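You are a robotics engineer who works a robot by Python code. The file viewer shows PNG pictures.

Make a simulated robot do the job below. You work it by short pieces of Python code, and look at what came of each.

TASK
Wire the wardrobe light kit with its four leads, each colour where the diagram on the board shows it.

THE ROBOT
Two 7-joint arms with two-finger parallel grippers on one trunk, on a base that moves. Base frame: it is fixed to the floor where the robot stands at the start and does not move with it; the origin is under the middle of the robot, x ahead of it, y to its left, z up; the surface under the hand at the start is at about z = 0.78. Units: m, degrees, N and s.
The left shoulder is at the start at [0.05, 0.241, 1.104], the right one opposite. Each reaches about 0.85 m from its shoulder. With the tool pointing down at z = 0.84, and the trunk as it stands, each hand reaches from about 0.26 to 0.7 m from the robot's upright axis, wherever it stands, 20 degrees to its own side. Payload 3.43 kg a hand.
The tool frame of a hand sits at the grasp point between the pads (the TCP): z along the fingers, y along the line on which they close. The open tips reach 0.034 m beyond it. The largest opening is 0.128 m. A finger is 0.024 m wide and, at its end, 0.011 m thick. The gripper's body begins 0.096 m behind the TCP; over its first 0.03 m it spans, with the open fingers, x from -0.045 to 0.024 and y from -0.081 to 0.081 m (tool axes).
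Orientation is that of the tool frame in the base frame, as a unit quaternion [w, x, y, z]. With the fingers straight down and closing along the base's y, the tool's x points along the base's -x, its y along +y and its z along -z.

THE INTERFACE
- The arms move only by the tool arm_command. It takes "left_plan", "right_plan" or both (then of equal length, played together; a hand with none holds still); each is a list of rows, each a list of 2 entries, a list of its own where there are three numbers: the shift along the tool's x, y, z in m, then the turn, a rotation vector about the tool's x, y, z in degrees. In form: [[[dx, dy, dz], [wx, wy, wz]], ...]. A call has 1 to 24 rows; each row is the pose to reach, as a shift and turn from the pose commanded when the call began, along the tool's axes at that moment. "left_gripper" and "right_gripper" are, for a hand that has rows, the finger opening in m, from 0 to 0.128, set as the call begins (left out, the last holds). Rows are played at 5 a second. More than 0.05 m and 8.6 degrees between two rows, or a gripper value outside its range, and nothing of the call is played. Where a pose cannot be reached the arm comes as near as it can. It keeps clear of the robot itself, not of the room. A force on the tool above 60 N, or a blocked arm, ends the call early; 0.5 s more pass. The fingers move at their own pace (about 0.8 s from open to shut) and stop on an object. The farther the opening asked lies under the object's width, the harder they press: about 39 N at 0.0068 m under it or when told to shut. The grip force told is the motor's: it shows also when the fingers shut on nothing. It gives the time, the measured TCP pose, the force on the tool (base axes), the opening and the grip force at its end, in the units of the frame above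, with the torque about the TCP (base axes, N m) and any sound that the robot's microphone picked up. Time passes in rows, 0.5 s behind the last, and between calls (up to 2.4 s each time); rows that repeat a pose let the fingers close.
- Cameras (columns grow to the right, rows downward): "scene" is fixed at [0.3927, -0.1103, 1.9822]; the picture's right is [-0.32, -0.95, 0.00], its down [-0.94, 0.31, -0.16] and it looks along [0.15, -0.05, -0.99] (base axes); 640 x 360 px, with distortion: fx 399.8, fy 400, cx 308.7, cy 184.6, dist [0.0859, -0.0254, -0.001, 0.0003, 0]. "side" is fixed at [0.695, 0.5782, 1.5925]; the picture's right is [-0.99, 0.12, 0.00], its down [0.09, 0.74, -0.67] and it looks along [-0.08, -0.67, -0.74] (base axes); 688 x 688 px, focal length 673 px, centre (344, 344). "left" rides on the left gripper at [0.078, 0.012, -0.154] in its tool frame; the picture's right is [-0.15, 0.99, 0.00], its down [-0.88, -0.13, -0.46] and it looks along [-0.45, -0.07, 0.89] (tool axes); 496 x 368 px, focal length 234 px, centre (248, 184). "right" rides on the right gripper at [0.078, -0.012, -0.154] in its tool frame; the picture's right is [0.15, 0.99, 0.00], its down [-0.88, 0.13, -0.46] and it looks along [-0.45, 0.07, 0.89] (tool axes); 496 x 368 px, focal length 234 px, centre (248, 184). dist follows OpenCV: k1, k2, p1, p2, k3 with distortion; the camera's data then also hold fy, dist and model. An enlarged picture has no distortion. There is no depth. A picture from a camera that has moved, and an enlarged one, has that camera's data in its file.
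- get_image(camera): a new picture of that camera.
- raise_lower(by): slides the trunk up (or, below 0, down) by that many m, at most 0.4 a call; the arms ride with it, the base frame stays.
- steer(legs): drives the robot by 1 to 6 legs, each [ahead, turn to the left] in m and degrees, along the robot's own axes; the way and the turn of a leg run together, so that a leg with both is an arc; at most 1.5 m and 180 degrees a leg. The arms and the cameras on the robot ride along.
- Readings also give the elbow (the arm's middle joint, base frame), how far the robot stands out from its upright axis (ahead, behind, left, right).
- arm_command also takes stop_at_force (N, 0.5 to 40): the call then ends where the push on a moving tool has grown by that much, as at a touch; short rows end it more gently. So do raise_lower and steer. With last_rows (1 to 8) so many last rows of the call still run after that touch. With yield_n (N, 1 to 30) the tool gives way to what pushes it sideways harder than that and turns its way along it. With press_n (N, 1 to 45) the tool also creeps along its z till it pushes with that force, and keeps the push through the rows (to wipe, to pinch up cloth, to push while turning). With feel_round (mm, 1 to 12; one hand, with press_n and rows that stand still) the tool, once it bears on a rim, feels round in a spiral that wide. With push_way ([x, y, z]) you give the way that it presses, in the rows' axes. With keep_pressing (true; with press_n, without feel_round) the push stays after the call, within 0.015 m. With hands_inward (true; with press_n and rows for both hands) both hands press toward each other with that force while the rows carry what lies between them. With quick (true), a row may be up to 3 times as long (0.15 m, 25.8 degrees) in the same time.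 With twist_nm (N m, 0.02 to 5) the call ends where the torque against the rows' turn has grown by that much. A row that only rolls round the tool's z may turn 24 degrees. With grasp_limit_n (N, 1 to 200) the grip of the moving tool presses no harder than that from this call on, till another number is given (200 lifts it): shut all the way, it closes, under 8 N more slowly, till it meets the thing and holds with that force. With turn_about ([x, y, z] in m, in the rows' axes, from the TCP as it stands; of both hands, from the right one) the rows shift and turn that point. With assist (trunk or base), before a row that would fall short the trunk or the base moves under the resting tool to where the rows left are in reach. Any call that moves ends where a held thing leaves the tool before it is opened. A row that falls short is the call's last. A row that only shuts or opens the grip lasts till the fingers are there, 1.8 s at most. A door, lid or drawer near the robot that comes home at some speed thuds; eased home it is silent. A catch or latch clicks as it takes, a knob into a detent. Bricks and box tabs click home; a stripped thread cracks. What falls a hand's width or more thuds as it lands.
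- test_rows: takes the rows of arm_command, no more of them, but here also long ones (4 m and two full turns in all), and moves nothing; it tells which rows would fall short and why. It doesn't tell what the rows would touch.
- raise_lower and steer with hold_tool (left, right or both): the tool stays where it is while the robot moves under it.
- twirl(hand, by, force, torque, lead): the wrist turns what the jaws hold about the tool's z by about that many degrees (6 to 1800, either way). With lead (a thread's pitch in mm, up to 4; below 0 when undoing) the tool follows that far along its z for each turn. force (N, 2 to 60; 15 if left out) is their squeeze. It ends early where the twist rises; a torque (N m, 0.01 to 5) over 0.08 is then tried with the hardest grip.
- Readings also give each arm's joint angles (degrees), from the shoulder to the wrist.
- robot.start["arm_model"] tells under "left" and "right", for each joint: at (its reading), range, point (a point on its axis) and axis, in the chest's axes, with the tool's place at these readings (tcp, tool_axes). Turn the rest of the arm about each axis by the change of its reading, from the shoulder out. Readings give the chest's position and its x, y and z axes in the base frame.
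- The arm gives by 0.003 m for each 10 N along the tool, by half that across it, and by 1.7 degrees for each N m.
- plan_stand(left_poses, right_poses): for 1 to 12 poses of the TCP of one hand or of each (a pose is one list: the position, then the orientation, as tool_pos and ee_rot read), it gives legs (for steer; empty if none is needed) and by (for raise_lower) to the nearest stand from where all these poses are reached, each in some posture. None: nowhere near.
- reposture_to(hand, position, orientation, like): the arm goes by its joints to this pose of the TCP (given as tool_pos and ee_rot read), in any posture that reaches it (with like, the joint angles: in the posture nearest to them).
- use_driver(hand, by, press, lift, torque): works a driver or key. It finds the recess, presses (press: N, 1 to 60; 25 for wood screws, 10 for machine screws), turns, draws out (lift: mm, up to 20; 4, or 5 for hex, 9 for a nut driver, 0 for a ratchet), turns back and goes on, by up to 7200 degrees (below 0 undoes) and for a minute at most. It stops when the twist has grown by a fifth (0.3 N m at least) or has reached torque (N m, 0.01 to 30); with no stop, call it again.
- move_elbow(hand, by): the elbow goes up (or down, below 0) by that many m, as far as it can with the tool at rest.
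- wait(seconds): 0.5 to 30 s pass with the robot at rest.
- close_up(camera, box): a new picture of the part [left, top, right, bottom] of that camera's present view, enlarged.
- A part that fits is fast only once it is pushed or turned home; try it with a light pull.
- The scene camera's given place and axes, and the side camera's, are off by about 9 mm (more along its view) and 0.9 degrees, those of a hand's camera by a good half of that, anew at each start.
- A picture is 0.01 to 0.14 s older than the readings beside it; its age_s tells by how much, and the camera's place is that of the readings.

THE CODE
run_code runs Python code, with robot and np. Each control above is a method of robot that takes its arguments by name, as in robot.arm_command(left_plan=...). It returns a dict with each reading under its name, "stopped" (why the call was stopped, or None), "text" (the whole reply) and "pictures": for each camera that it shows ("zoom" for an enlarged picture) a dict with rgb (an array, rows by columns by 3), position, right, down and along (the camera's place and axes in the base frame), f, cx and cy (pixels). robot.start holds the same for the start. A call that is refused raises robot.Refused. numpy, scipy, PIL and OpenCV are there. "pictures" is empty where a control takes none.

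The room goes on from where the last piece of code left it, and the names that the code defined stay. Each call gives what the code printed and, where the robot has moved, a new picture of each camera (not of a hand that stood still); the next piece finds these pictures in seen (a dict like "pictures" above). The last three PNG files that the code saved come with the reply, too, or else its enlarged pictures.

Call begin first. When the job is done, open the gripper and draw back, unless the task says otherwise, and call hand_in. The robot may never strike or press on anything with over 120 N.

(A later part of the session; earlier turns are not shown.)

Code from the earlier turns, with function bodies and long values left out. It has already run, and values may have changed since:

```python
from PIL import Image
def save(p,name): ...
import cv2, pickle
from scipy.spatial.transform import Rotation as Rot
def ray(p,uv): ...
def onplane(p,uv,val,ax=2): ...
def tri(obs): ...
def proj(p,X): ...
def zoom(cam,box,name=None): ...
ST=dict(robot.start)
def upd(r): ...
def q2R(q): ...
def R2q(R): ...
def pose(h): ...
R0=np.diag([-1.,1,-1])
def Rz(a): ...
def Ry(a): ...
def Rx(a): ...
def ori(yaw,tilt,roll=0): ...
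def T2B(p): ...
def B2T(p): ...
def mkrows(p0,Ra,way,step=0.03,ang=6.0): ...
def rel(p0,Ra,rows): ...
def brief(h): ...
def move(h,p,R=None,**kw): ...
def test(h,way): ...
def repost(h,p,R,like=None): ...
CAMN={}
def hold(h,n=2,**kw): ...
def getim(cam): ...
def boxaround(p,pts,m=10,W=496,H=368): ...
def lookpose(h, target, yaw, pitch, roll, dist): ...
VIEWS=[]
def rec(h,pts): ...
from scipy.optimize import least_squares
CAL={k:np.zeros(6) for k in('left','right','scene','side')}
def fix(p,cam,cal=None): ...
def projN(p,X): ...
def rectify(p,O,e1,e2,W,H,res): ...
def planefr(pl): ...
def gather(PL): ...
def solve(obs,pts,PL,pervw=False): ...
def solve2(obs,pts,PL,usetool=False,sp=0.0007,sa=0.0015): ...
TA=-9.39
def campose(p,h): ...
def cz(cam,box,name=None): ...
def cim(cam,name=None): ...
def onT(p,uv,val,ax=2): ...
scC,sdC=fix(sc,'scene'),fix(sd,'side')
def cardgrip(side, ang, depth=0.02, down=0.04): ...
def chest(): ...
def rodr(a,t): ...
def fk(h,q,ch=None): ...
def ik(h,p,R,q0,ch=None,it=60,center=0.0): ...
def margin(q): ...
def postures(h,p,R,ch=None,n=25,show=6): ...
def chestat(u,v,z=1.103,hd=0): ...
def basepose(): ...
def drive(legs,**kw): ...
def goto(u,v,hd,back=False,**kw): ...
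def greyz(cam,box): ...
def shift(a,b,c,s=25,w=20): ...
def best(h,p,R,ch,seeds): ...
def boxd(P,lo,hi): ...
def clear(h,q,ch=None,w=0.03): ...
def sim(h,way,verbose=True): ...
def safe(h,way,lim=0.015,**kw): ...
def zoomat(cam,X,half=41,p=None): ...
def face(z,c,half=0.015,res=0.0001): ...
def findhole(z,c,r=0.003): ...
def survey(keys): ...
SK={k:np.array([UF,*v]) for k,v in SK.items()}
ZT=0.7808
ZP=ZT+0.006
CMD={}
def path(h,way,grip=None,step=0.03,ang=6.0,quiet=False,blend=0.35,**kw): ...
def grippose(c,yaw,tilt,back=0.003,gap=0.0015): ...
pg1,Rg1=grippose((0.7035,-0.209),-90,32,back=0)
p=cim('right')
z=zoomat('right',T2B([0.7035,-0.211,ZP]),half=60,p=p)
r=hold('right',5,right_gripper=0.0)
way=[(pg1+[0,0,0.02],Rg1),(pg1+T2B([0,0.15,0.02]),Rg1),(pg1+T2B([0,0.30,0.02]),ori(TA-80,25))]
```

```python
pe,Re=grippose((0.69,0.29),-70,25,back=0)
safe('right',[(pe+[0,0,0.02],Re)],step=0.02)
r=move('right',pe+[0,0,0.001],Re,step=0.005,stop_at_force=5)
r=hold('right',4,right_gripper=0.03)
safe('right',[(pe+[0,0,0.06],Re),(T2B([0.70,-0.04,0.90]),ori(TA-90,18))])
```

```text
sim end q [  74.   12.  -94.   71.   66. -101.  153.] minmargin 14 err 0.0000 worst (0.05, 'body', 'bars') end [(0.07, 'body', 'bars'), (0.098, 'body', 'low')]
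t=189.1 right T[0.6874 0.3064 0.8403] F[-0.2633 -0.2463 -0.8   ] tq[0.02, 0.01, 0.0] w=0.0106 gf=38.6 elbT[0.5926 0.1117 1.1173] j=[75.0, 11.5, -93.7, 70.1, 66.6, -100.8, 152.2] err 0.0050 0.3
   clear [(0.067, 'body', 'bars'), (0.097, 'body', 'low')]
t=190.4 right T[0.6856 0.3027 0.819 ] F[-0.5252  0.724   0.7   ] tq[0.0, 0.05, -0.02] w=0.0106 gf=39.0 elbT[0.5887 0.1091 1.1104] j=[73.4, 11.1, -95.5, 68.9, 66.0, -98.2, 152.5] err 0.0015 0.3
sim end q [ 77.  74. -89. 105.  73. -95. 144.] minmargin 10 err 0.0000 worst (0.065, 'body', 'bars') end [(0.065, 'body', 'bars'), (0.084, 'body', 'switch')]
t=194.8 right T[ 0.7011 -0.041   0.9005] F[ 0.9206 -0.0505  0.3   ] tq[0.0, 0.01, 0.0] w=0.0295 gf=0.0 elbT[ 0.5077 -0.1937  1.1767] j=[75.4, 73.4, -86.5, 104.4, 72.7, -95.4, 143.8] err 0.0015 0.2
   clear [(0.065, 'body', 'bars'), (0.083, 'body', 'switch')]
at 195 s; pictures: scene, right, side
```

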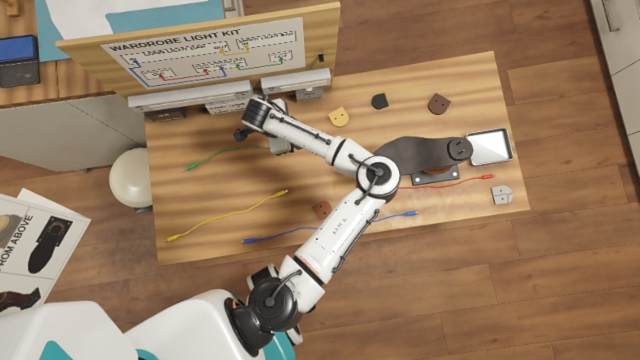

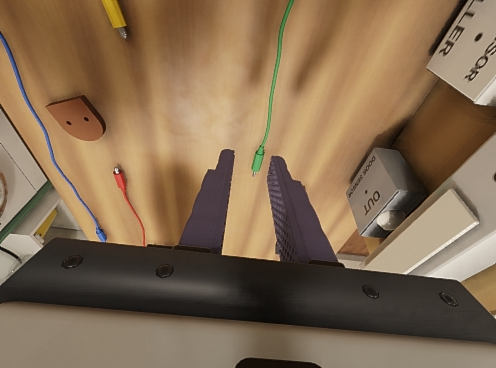

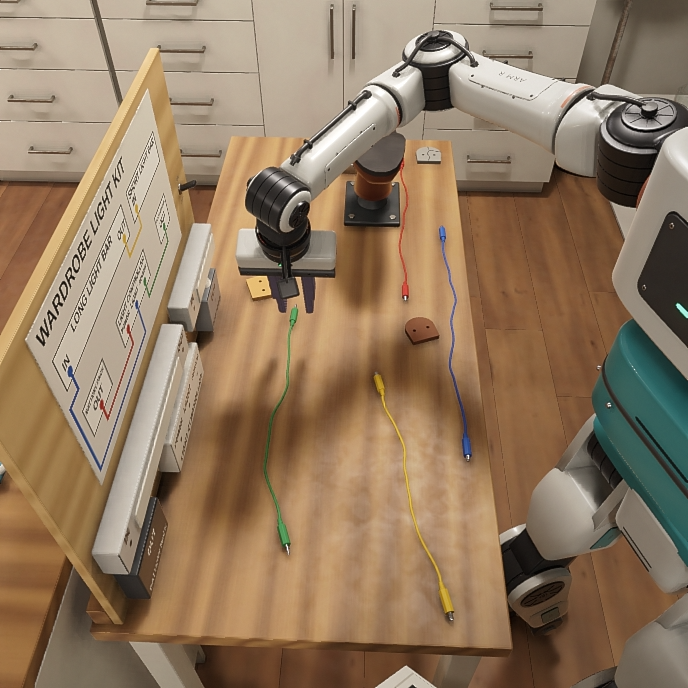

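```python
from scipy.optimize import minimize
def cmask(rgb,col):
    hsv=cv2.cvtColor(np.asarray(rgb).astype(np.uint8),cv2.COLOR_RGB2HSV).astype(int); H_,S_,V_=hsv[...,0],hsv[...,1],hsv[...,2]
    if col=='green': return (H_>45)&(H_<85)&(S_>70)
    if col=='blue': return (H_>100)&(H_<122)&(S_>125)&(V_>35)
    if col=='red': return ((H_<6)|(H_>172))&(S_>140)
    if col=='yellow': return (H_>20)&(H_<34)&(S_>165)
PIN={'green':(0.00175,0.014),'blue':(0.00275,0.012),'red':(0.00275,0.012),'yellow':(0.00275,0.012)}
HL=0.028
def ring(x,r,n=8,ph=22.5): 
    a=np.radians(ph+np.arange(n)*360/n); return np.stack([np.full(n,x),r*np.cos(a),r*np.sin(a)],1)
def plugparts(col,ph=22.5):
    rp,lp=PIN[col]; ro=0.006/np.cos(np.radians(22.5))
    return [np.vstack([ring(HL/2,ro,8,ph),ring(-HL/2,ro,8,ph)]),np.vstack([ring(-HL/2,0.0038),ring(-HL/2-0.009,0.0026)]),np.vstack([ring(HL/2,rp,12),ring(HL/2+lp-rp*0.8,rp,12),ring(HL/2+lp,rp*0.3,12)])]
def hulls(z,c,R,col):
    return [cv2.convexHull(projN(z,c+P@R.T).astype(np.float32))[:,0] for P in plugparts(col)]
def overlay(z,c,R,col,name=None,sc_=2):
    im=cv2.resize(np.asarray(z['rgb']).astype(np.uint8),None,fx=sc_,fy=sc_,interpolation=cv2.INTER_CUBIC)
    for hl in hulls(z,c,R,col): cv2.polylines(im,[np.round(((hl+.5)*sc_-.5)*16).astype(np.int32)],True,(255,0,255),1,cv2.LINE_AA,4)
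    if name: Image.fromarray(im).save(name)
    return im
def render(z,c,R,col):
    m=np.zeros(z['rgb'].shape[:2],np.uint8)
    for hl in hulls(z,c,R,col)[:2]: cv2.fillConvexPoly(m,np.round(hl*16).astype(np.int32),255,cv2.LINE_AA,4)
    return m/255.
def fitplug(z,c0,yaw0,col,name='a.png'):
    M=cmask(z['rgb'],col).astype(float); M=cv2.GaussianBlur(M,(0,0),1.5)
    def cost(x):
        m=render(z,T2B([x[0]/1000,x[1]/1000,ZP]),Rz(TA+x[2]),col); return -(m*(2*M-1)).sum()
    cands=[(cost([c0[0]*1000+a,c0[1]*1000+b,yaw0+d]),[c0[0]*1000+a,c0[1]*1000+b,yaw0+d]) for a in(-8,-4,0,4,8) for b in(-8,-4,0,4,8) for d in(-15,0,15)]
    x0=np.array(min(cands)[1])
    for k in range(2):
        s=minimize(cost,x0,method='Nelder-Mead',options=dict(initial_simplex=np.vstack([x0,x0+np.diag([2,2,5.])]),xatol=0.03,fatol=0.5)); x0=s.x
    c=np.array([x0[0]/1000,x0[1]/1000,ZP]); m=render(z,T2B(c),Rz(TA+x0[2]),col)
    print('plug',col,c,'yaw %.1f'%x0[2],'fill %.2f'%((m*M).sum()/m.sum())); overlay(z,T2B(c),Rz(TA+x0[2]),col,name)
    return c,x0[2]
p=cim('right'); c0=onT(p,(258,160),ZP); print(c0)
z=zoomat('right',T2B(c0),p=p); c,yw=fitplug(z,c0,-90,'green')
zs_=zoomat('side',T2B(c),half=57); fitplug(zs_,c,yw,'green','b.png')
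```

```text
[ 0.7164 -0.1086  0.7868]
plug green [ 0.7163 -0.1097  0.7868] yaw -92.3 fill 0.85
plug green [ 0.7135 -0.1108  0.7868] yaw -92.6 fill 0.82
at 195 s; pictures: a.png, b.png
```

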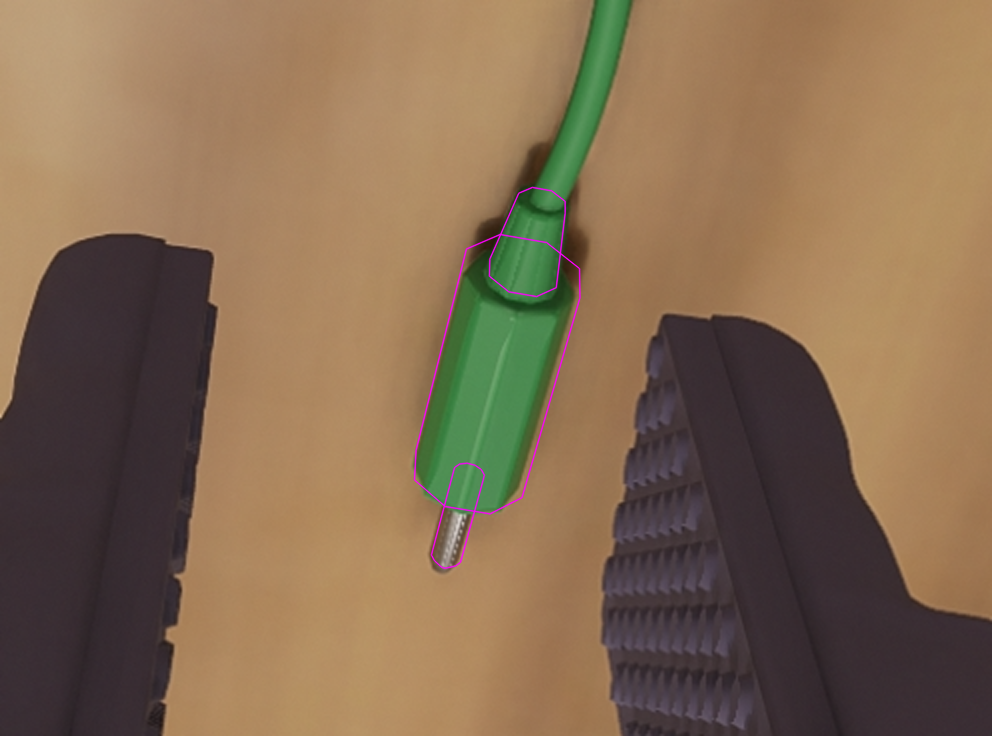

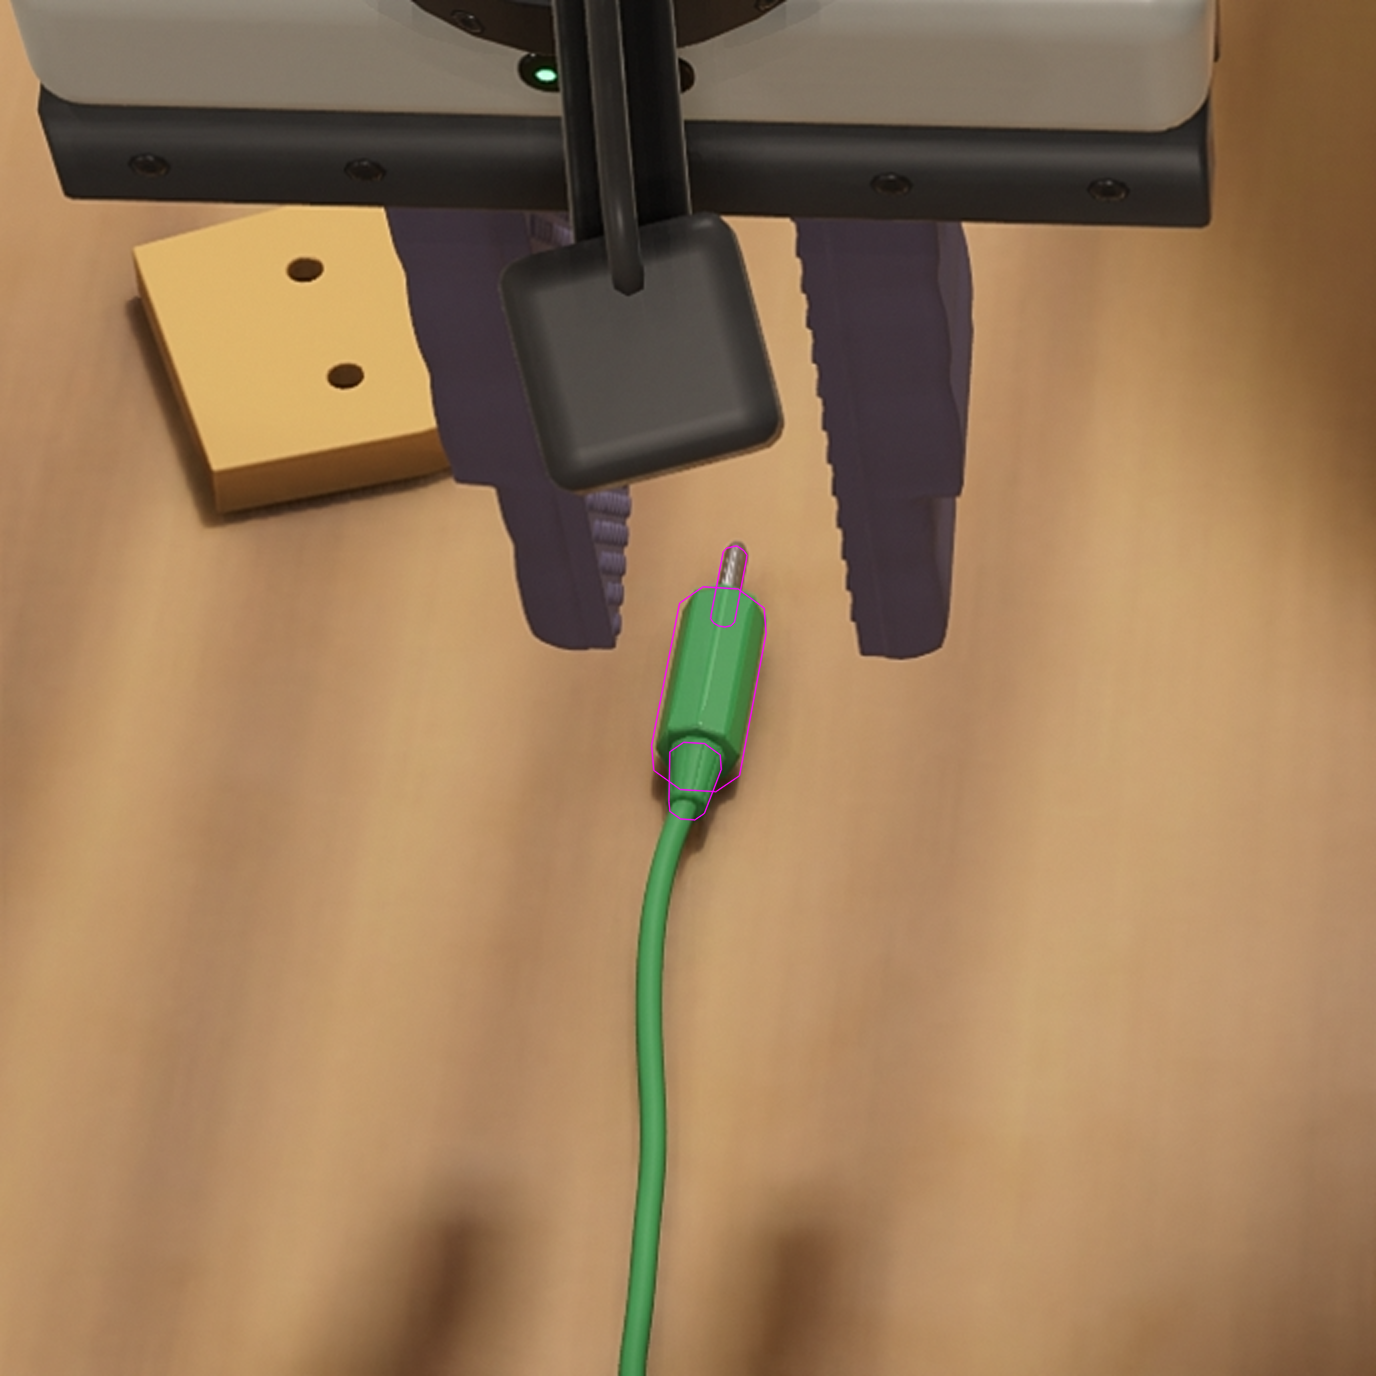

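```python
DIM={'green':[0.011,0.026,0.00175,0.015],'blue':[0.012,0.030,0.00275,0.012],'red':[0.012,0.030,0.00275,0.012],'yellow':[0.012,0.030,0.00275,0.012]}
def plugparts(col,ph=22.5):
    Wd,HL,rp,lp=DIM[col]; ro=Wd/2/np.cos(np.radians(22.5))
    return [np.vstack([ring(HL/2,ro,8,ph),ring(-HL/2,ro,8,ph)]),np.vstack([ring(-HL/2,0.0036),ring(-HL/2-0.009,0.0025)]),np.vstack([ring(HL/2,rp,12),ring(HL/2+lp-rp*0.8,rp,12),ring(HL/2+lp,rp*0.3,12)])]
c,yw=fitplug(z,c,yw,'green')
TILT=20
pg,Rg_=grippose(c,yw,TILT,back=0.003,gap=0.0012)
safe('right',[(pg-0.025*Rg_[:,2],Rg_)],grip=0.028); hold('right',2)
z=zoomat('right',T2B(c)); c,yw=fitplug(z,c,yw,'green','a.png')
```

```text
plug green [ 0.7161 -0.1104  0.7868] yaw -93.2 fill 0.94
sim end q [ 70.  73. -90.  95.  69. -86. 141.] minmargin 23 err 0.0000 worst (0.03, 'body', 'bars') end [(0.03, 'body', 'bars'), (0.055, 'body', 'switch')]
t=195.9 right T[ 0.7162 -0.0865  0.8408] F[-0.0163  0.0987  0.8   ] tq[0.01, -0.01, -0.02] w=0.0276 gf=0.0 elbT[ 0.5076 -0.1898  1.1616] j=[68.9, 72.3, -89.0, 94.3, 68.7, -87.3, 140.9] err 0.0010 0.4
   clear [(0.028, 'body', 'bars'), (0.056, 'body', 'low')]
plug green [ 0.7149 -0.1099  0.7868] yaw -92.9 fill 0.97
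at 196 s; pictures: scene, right, side, a.png
```

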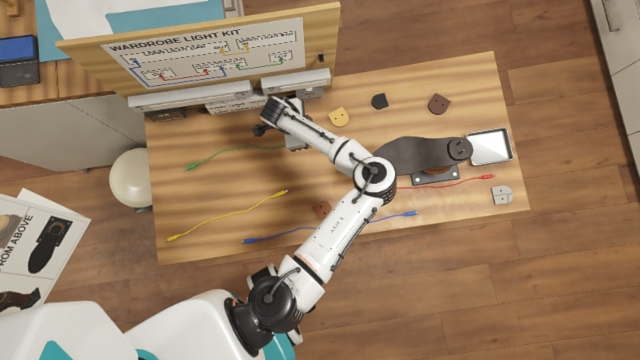

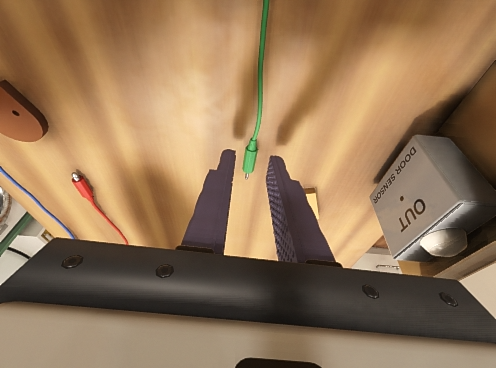

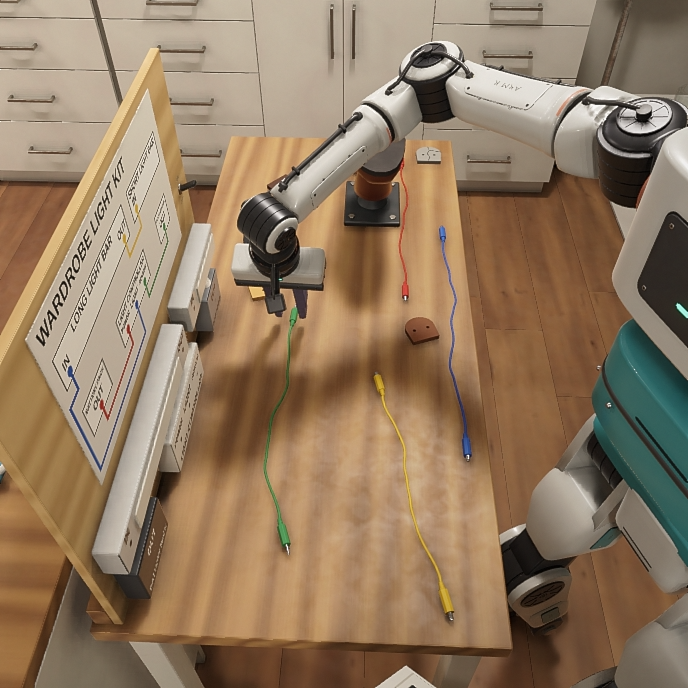

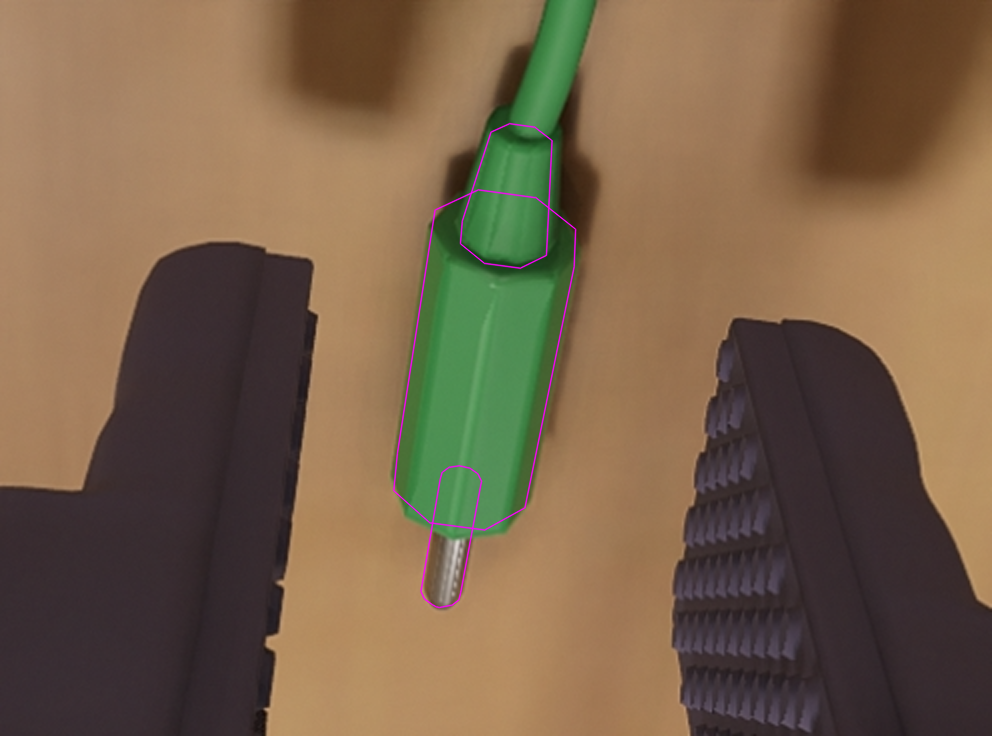

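```python
def plugparts(col,ph=0):
    Wd,HL,rp,lp=DIM[col]; ro=Wd/2*1.04
    return [np.vstack([ring(HL/2,ro,8,ph),ring(-HL/2,ro,8,ph)]),np.vstack([ring(-HL/2,0.0038),ring(-HL/2-0.010,0.0026)]),np.vstack([ring(HL/2,rp,12),ring(HL/2+lp-rp*0.8,rp,12),ring(HL/2+lp,rp*0.3,12)])]
INH={}
def grab(c,yw,col,tilt,gap=0.0012):
    pg,R=grippose(c,yw,tilt,back=0.003,gap=gap)
    r=move('right',pg-0.008*R[:,2],R,step=0.01,quiet=True)
    r=move('right',pg,R,step=0.002,stop_at_force=4)
    r=hold('right',5,right_gripper=0.0); print(brief('right'))
    p,Rm=CMD['right']
    cl=Rm.T@(T2B(c)-p); cl[1]=0.001
    INH.update(c=cl,pitch=tilt,yaw=0.,col=col); print('in hand',cl)
    return pg,R
def inhR(pitch,yaw):
    return (Ry(-pitch)@R0).T@Rz(yaw)
def camtool():
    # calibrated hand camera in the tool frame
    return CT
pg,Rg_=grab(c,yw,'green',TILT)
zin=cz('right',[210,125,292,186]); p,R=pose('right'); overlay(zin,p+R@INH['c'],R@inhR(INH['pitch'],0),'green','a.png')
def tippose(X,yaw=0.,pitch=None):
    # tool pose that puts the pin's tip at X (table frame), plug level along +u
    R=Rz(TA+yaw)@inhR(INH['pitch'],INH['yaw']).T
    D=DIM[INH['col']]; tl=INH['c']+inhR(INH['pitch'],INH['yaw'])[:,0]*(D[1]/2+D[3])
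    return T2B(X)-R@tl,R
safe('right',[(pg+T2B([0,0,0.04]),Rg_),tippose([0.76,-0.10,0.8313],-40),tippose(SK['sensOUT']-[0.03,0,0])],step=0.02,ang=5)
hold('right',2)
zin=cz('right',[210,135,292,196]); p,R=pose('right'); overlay(zin,p+R@INH['c'],R@inhR(INH['pitch'],0),'green','b.png')
zs_=zoomat('side',T2B(SK['sensOUT']-[0.035,0,0]),half=57); overlay(zs_,p+R@INH['c'],R@inhR(INH['pitch'],0),'green','c.png',1.5)
```

```text
t=198.5 right T[ 0.7135 -0.0964  0.8191] F[0.4933 0.0816 0.1   ] tq[0.03, -0.01, 0.02] w=0.0276 gf=0.1 elbT[ 0.505  -0.1952  1.1545] j=[66.1, 72.7, -89.7, 93.0, 67.7, -82.9, 140.2] err 0.0019 0.1
t=200.1 right T[ 0.7135 -0.0964  0.8191] F[-0.7069 -0.0155 -0.1   ] tq[0.02, 0.01, 0.0] w=0.0103 gf=39.0 elbT[ 0.505  -0.1952  1.1545] j=[66.1, 72.7, -89.8, 93.0, 67.7, -82.9, 140.2]
in hand [-0.0025  0.001   0.0346]
sim end q [ 70.  89. -91. 100.  72. -53.  41.] minmargin 27 err 0.0000 worst (0.032, 'body', 'bars') end [(0.048, 'body', 'boot'), (0.059, 'cam', 'boot')]
t=204.8 right T[ 0.7667 -0.097   0.8625] F[-0.3783 -0.1639 -0.3   ] tq[0.02, 0.04, -0.01] w=0.0103 gf=39.4 elbT[ 0.4418 -0.2398  1.1913] j=[64.8, 88.6, -85.6, 100.1, 71.4, -53.7, 40.9] err 0.0022 0.3
   clear [(0.048, 'body', 'boot'), (0.06, 'cam', 'boot')]
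at 205 s; pictures: scene, right, side, a.png, b.png, c.png
```

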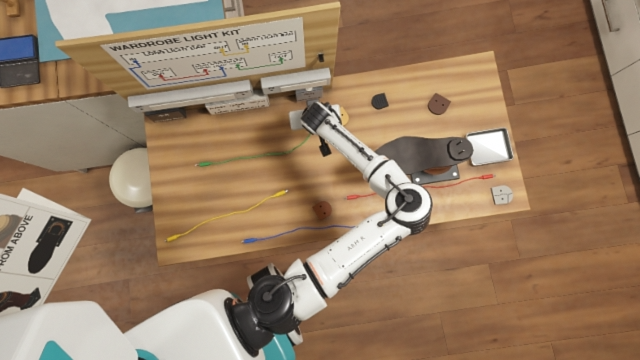

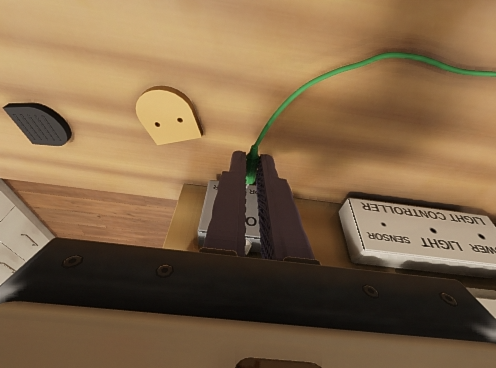

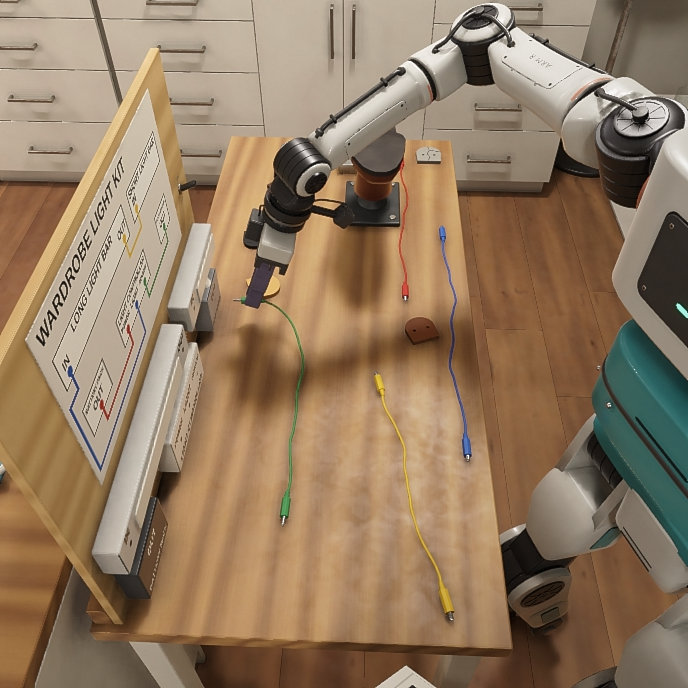

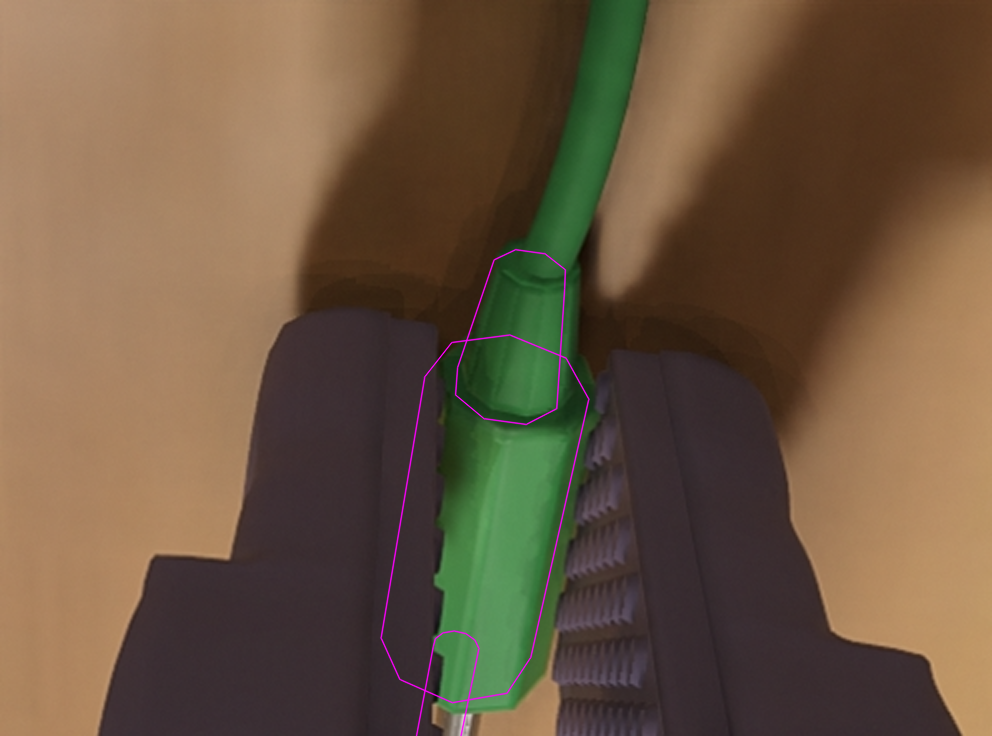

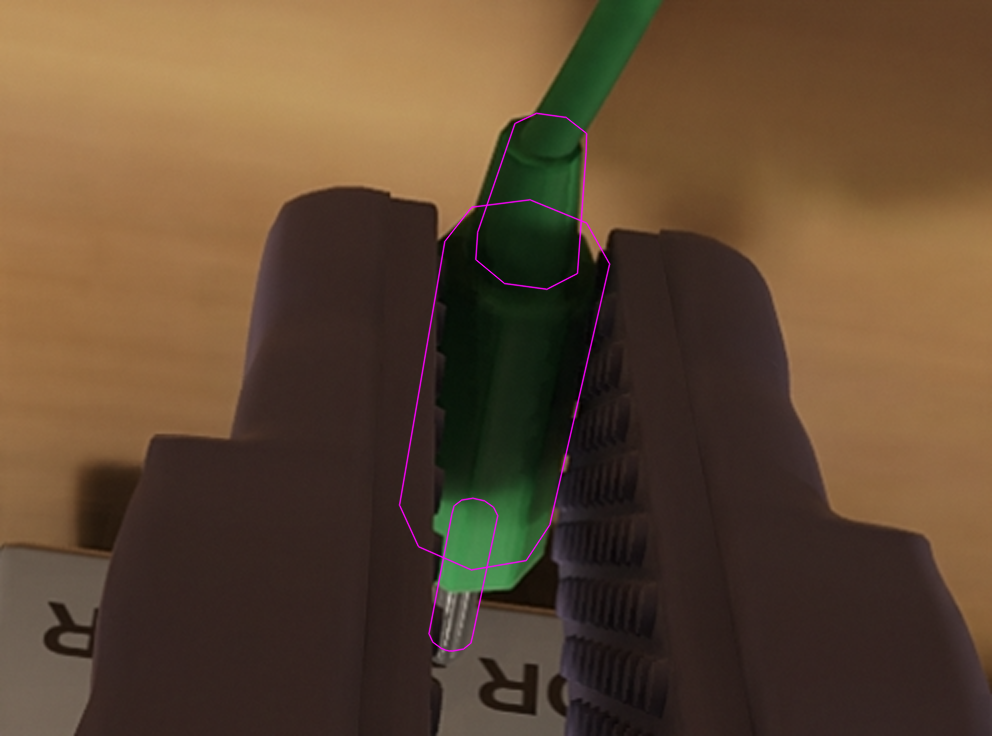

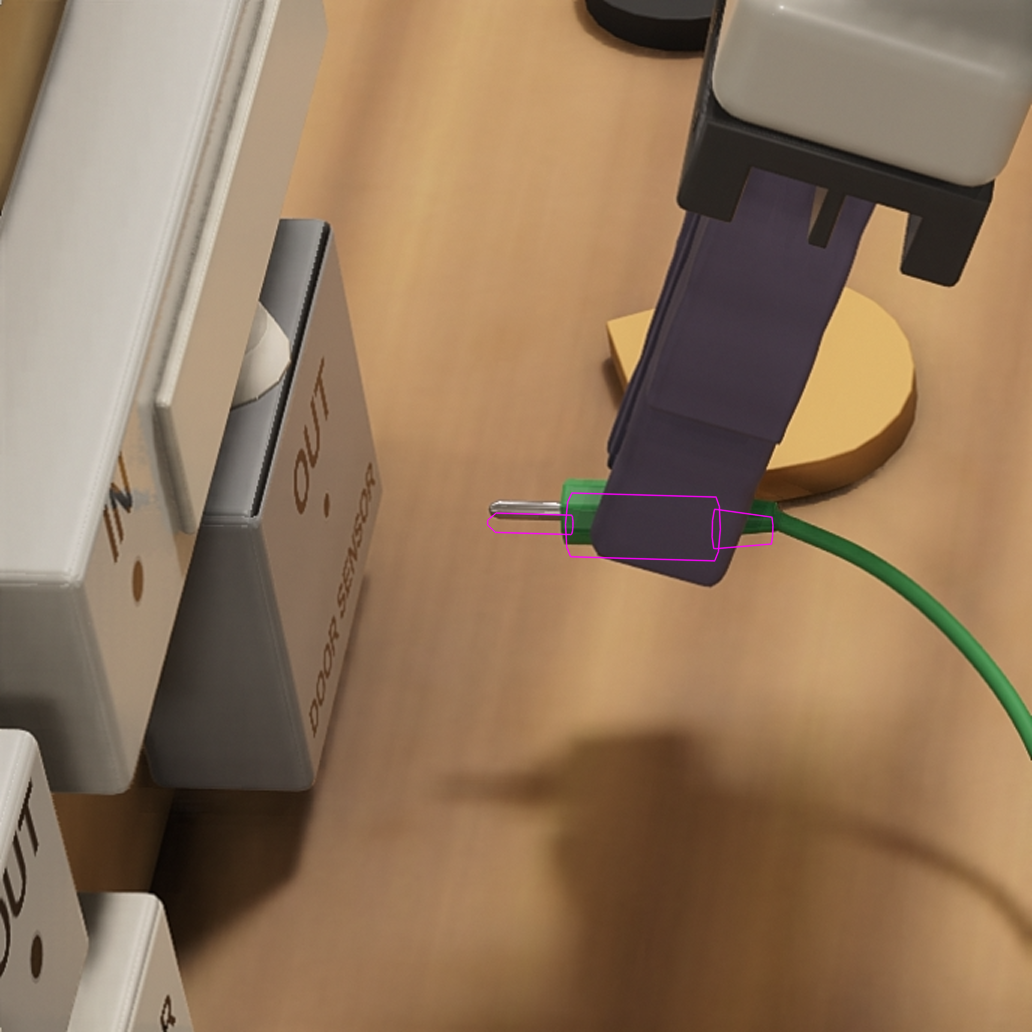

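```python
def blob(z,uv,rad=14):
    g=cv2.GaussianBlur(cv2.cvtColor(np.asarray(z['rgb']).astype(np.uint8),cv2.COLOR_RGB2GRAY).astype(np.float32),(0,0),1.5)
    x,y=int(uv[0]),int(uv[1]); w=g[y-rad:y+rad+1,x-rad:x+rad+1]; _,_,(mx,my),_=cv2.minMaxLoc(w)
    x,y=x-rad+mx,y-rad+my; w=g[y-22:y+23,x-10:x+11]; th=(w.min()+np.median(w))/2
    n,lab=cv2.connectedComponents((w<th).astype(np.uint8)); m=lab==lab[22,10]; yy,xx=np.nonzero(m)
    return np.array([x-10+xx.mean(),y-22+yy.mean()]),m.sum()
so=[];ims=[]
for k in SK:
    z=zoomat('side',T2B(SK[k]),half=57); pu=proj(z,T2B(SK[k])); uv,n=blob(z,pu+[0,-6]); print(k,pu.round(1),(uv-pu).round(1),n)
    im=np.asarray(z['rgb']).astype(np.uint8).copy(); cv2.drawMarker(im,tuple(int(round(a)) for a in uv),(0,255,0),0,7); cv2.drawMarker(im,tuple(int(round(a)) for a in pu),(255,0,0),0,7)
    x,y=pu.astype(int); ims.append(cv2.resize(im[y-50:y+50,x-40:x+40],None,fx=2,fy=2)); so.append((k,z,uv))
Image.fromarray(np.hstack(ims)).save('a.png')
```

```text
sensOUT [345.8 345.3] [-13.3  -4.5] 69
SENSOR [345.6 345.6] [ 4.7 -3.6] 79
LIGHT [341.5 343. ] [ 5.2 -4.4] 169
POWER [345.6 344.4] [ 5.9 -5.5] 189
battOUT [342.1 345.7] [ 7.3 -9.6] 108
longOUT [344.4 344.5] [ 5.3 -2.8] 177
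longIN [346.8 342.4] [  8.4 -11. ] 315
shortIN [346.  346.3] [ 4.9 -1.8] 154
at 205 s; pictures: a.png
```

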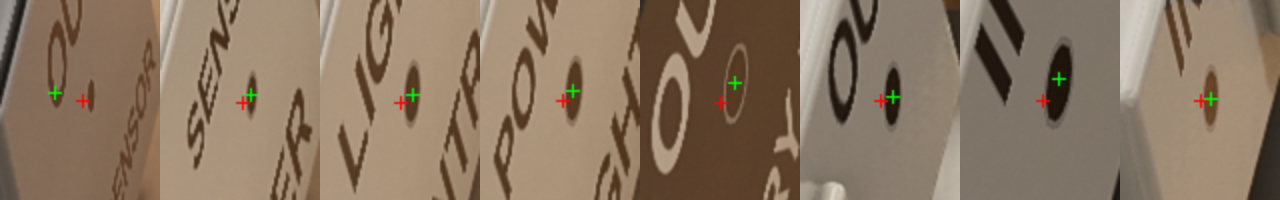

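```python
so[0]=(so[0][0],so[0][1],proj(so[0][1],T2B(SK['sensOUT']))+[4,-2.5])
def rs(x): return np.r_[np.concatenate([projN(fix(z,'a',{'a':x}),T2B(SK[k]))-uv for k,z,uv in so])/0.7,x/np.array([.004]*3+[.003]*3)]
s=least_squares(rs,np.zeros(6),x_scale=0.001); print(s.x,(s.fun[:16]*0.7).round(1))
CAL['side']=CAL['side']+s.x
# fixed hand camera in the tool frame
acc=[]
for v in VIEWS[7:14]:
    a=fix(v['full'],'right'); acc.append(np.r_[v['tR'].T@(a['position']-v['tp']),Rot.from_matrix(CAMN['right'][1].T@v['tR'].T@np.stack([a['right'],a['down'],a['along']],1)).as_rotvec()])
acc=np.mean(acc,0); CT=(acc[:3],CAMN['right'][1]@Rot.from_rotvec(acc[3:]).as_matrix()); print(CT)
def toolcam(z):
    q=dict(z); q['position']=CT[0]; q['right'],q['down'],q['along']=CT[1].T; return q
def toolfrom(z):
    Rc=np.stack([z['right'],z['down'],z['along']],1); R=Rc@CT[1].T; return z['position']-R@CT[0],R
def look(k,sc_=2):
    zh=cz('right',[210,138,292,199]); p,R=toolfrom(zh)
    Rp=R@inhR(INH['pitch'],INH['yaw']); c=p+R@INH['c']; D=DIM[INH['col']]; tip=c+Rp[:,0]*(D[1]/2+D[3])
    zs=zoomat('side',tip+T2B([-0.01,0,0]),half=57)
    a=overlay(zh,c,Rp,INH['col'],None,2); b=overlay(zs,c,Rp,INH['col'],None,3)
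    for im,z,s_ in((a,zh,2),(b,zs,3)):
        circ=np.array([T2B(SK[k]+[0,0.003*np.cos(t),0.003*np.sin(t)]) for t in np.linspace(0,2*np.pi,24)])
        cv2.polylines(im,[np.round(((projN(z,circ)+.5)*s_-.5)*16).astype(np.int32)],True,(0,255,255),1,cv2.LINE_AA,4)
    Image.fromarray(a).save('a.png'); Image.fromarray(b[700:1400,600:1600]).save('b.png')
    print('model tip - socket (mm)',((B2T(tip)-SK[k])*1000).round(1),'axis',B2T(Rp[:,0]))
    print('tip px a',((projN(zh,tip)+.5)*2-.5).round(0),'b',((projN(zs,tip)+.5)*3-.5-[600,700]).round(0))
    LK.update(zh=zh,zs=zs,p=p,R=R,tip=tip)
LK={}
move('right',*tippose(SK['sensOUT']+[-0.006,0.0,0.0]),step=0.01); hold('right',2)
look('sensOUT')
```

```text
[ 0.0005  0.0003 -0.0041 -0.0005 -0.0007  0.0004] [ 0.1  0.7  0.1 -0.1  0.1 -0.2 -0.2 -0.2 -0.1 -0.2  0.1 -0.3  0.1  0.5 -0.1 -0.2]
(array([ 0.0749, -0.0127, -0.1519]), array([[ 0.1434, -0.8809, -0.451 ],
       [ 0.9897,  0.1269,  0.0666],
       [-0.0014, -0.4559,  0.89  ]]))
t=206.1 right T[ 0.7915 -0.0994  0.8642] F[ 0.   0.  -0.2] tq[0.0, 0.03, 0.0] w=0.0103 gf=38.9 elbT[ 0.4563 -0.2331  1.1811] j=[65.3, 85.0, -84.5, 94.1, 73.4, -54.6, 37.5] err 0.0013 0.2
model tip - socket (mm) [-7.7 -0.5  2. ] axis [1.     0.0001 0.0033]
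tip px a [440. 603.] b [315. 332.]
at 207 s; pictures: scene, right, side, a.png, b.png
```

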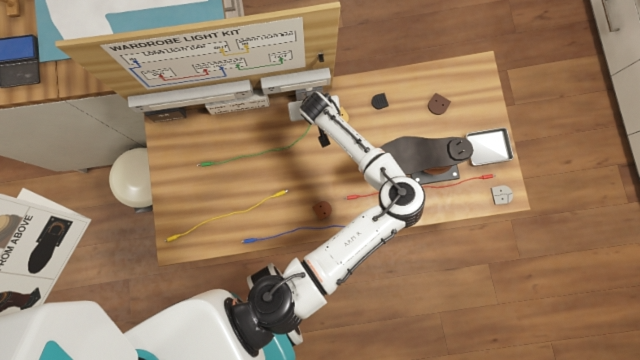

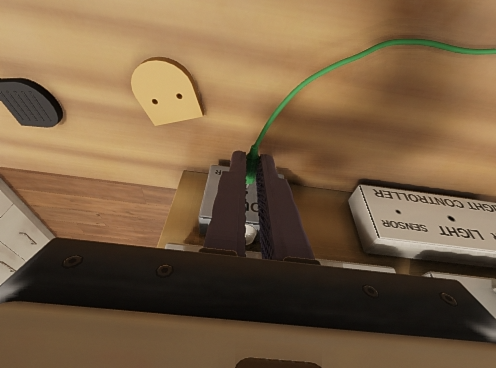

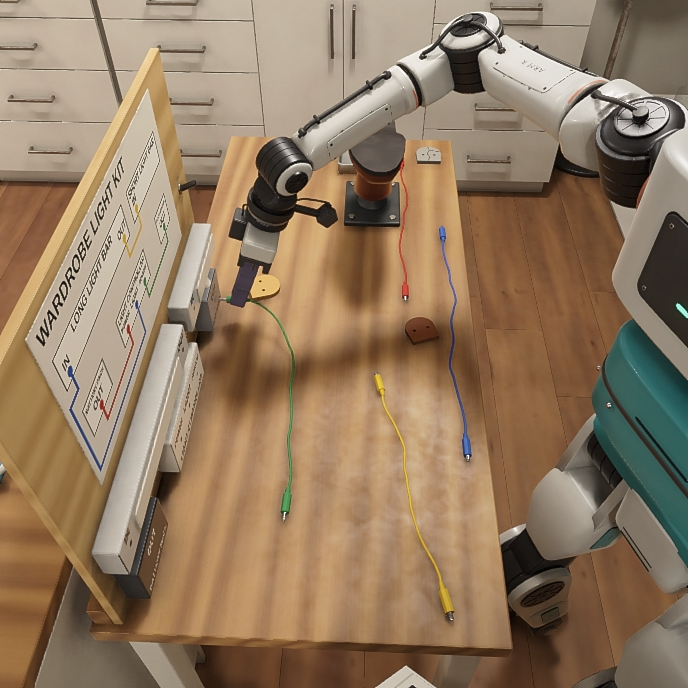

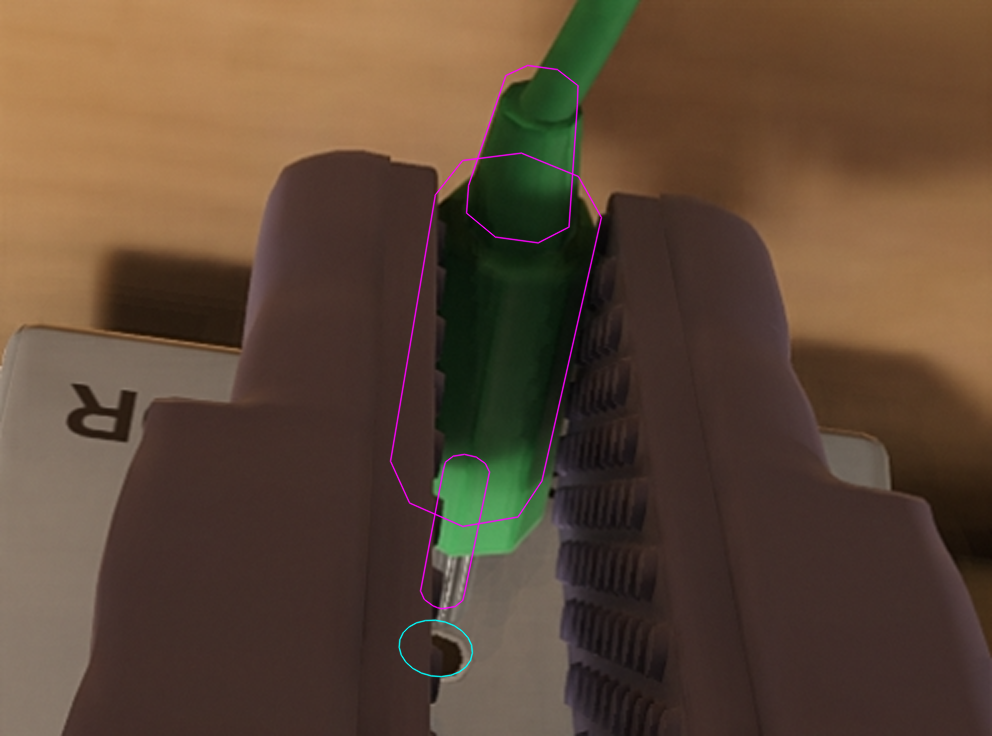

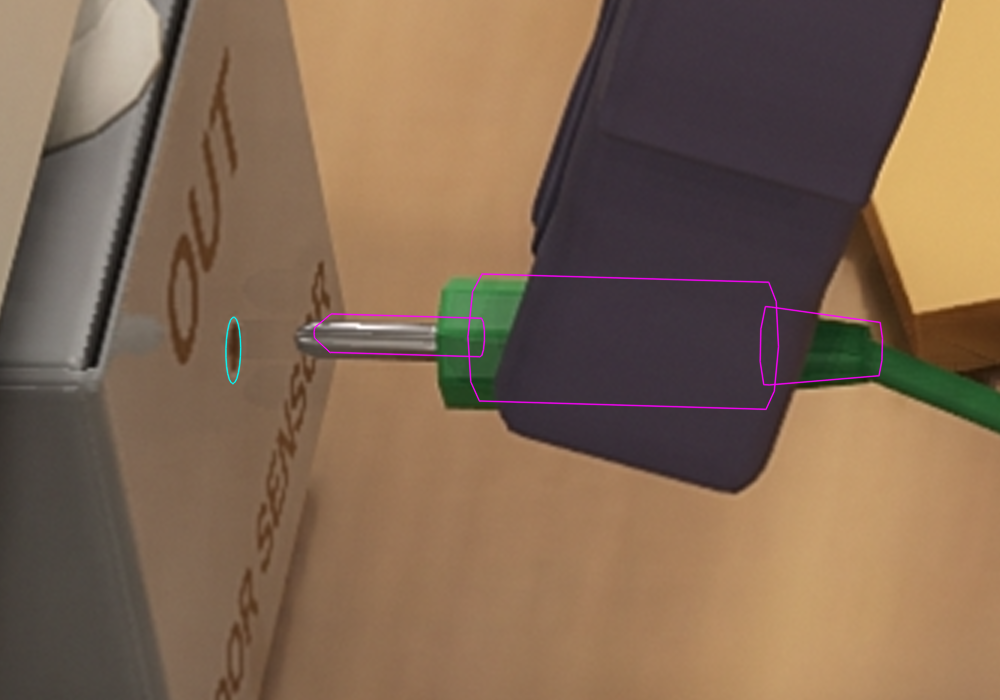

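```python
def offset(k,ta,ha,tb,hb):
    X=T2B(SK[k]); J=[];d=[]
    for z,s_,t,h in((LK['zh'],2,ta,ha),(LK['zs'],3,tb,hb)):
        if t is None: continue
        Jz=np.stack([(projN(z,X+T2B(e)*1e-3)-projN(z,X))*s_ for e in np.eye(3)],1); J.append(Jz); d.append(np.array(t,float)-h)
    J=np.vstack(J);d=np.concatenate(d); x=np.linalg.lstsq(J,d,rcond=None)[0]; print('tip - hole (mm)',x.round(2),'res px',(J@x-d).round(1)); return x/1000
DIM['green']=[0.011,0.028,0.00175,0.014]
dl=offset('sensOUT',(441,622),(440,657),(294,339),(233,349))
```

```text
tip - hole (mm) [-5.56 -0.55  1.01] res px [ 0.4 -0.6 -0.5 -0.6]
at 207 s; pictures: none, as the robot has not moved
```

```python
def nudge(d,step=0.002,**kw):
    p,R=CMD['right']; r=path('right',[(p+T2B(d),R)],step=step,blend=0.0,**kw); return r
nudge([0.002,0.0005,-0.001]); hold('right',2)
look('sensOUT'); Image.open('b.png').save('c.png')
r=nudge([0.012,0,0],step=0.001,stop_at_force=5); print(r['text'][:200])
hold('right',3); print(brief('right'))
look('sensOUT')
```

```text
t=207.2 right T[ 0.7916 -0.0998  0.8636] F[0.1973 0.0326 0.7   ] tq[0.0, 0.01, -0.03] w=0.0103 gf=38.3 elbT[ 0.4565 -0.23    1.1823] j=[65.3, 84.8, -84.4, 93.7, 73.4, -54.6, 37.4] err 0.0025 0.3
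model tip - socket (mm) [-6.3 -0.6  1. ] axis [1.     0.0007 0.0029]
tip px a [440. 603.] b [320. 321.]
t=210.4 right T[ 0.8034 -0.0987  0.8616] F[-3.3692  0.7605 -0.6   ] tq[0.06, 0.1, 0.02] w=0.0103 gf=39.3 elbT[ 0.4656 -0.2256  1.1796] j=[65.5, 82.8, -83.9, 90.5, 74.6, -55.1, 35.4] err 0.0022 0.1
t: 210.4
left_tool_pos: [0.4155, 0.7439, 1.1584]
left_ee_rot: [0.421, 0.703, -0.08, 0.568]
left_contact_force: [-0.2, -0.1, -2.4]
left_torque: [0.39, 0.27, -0.02]
left_grip_width: 0.0025
left_finger_f
t=211.0 right T[ 0.8035 -0.0986  0.8615] F[-2.6794  0.2664  0.    ] tq[0.05, 0.07, 0.07] w=0.0103 gf=38.8 elbT[ 0.4656 -0.2256  1.1796] j=[65.5, 82.8, -83.9, 90.5, 74.5, -55.1, 35.5]
model tip - socket (mm) [ 4.9 -0.1 -0.3] axis [ 1.     -0.0001  0.0001]
tip px a [440. 603.] b [324. 331.]
at 211 s; pictures: scene, right, side, c.png, a.png, b.png
```

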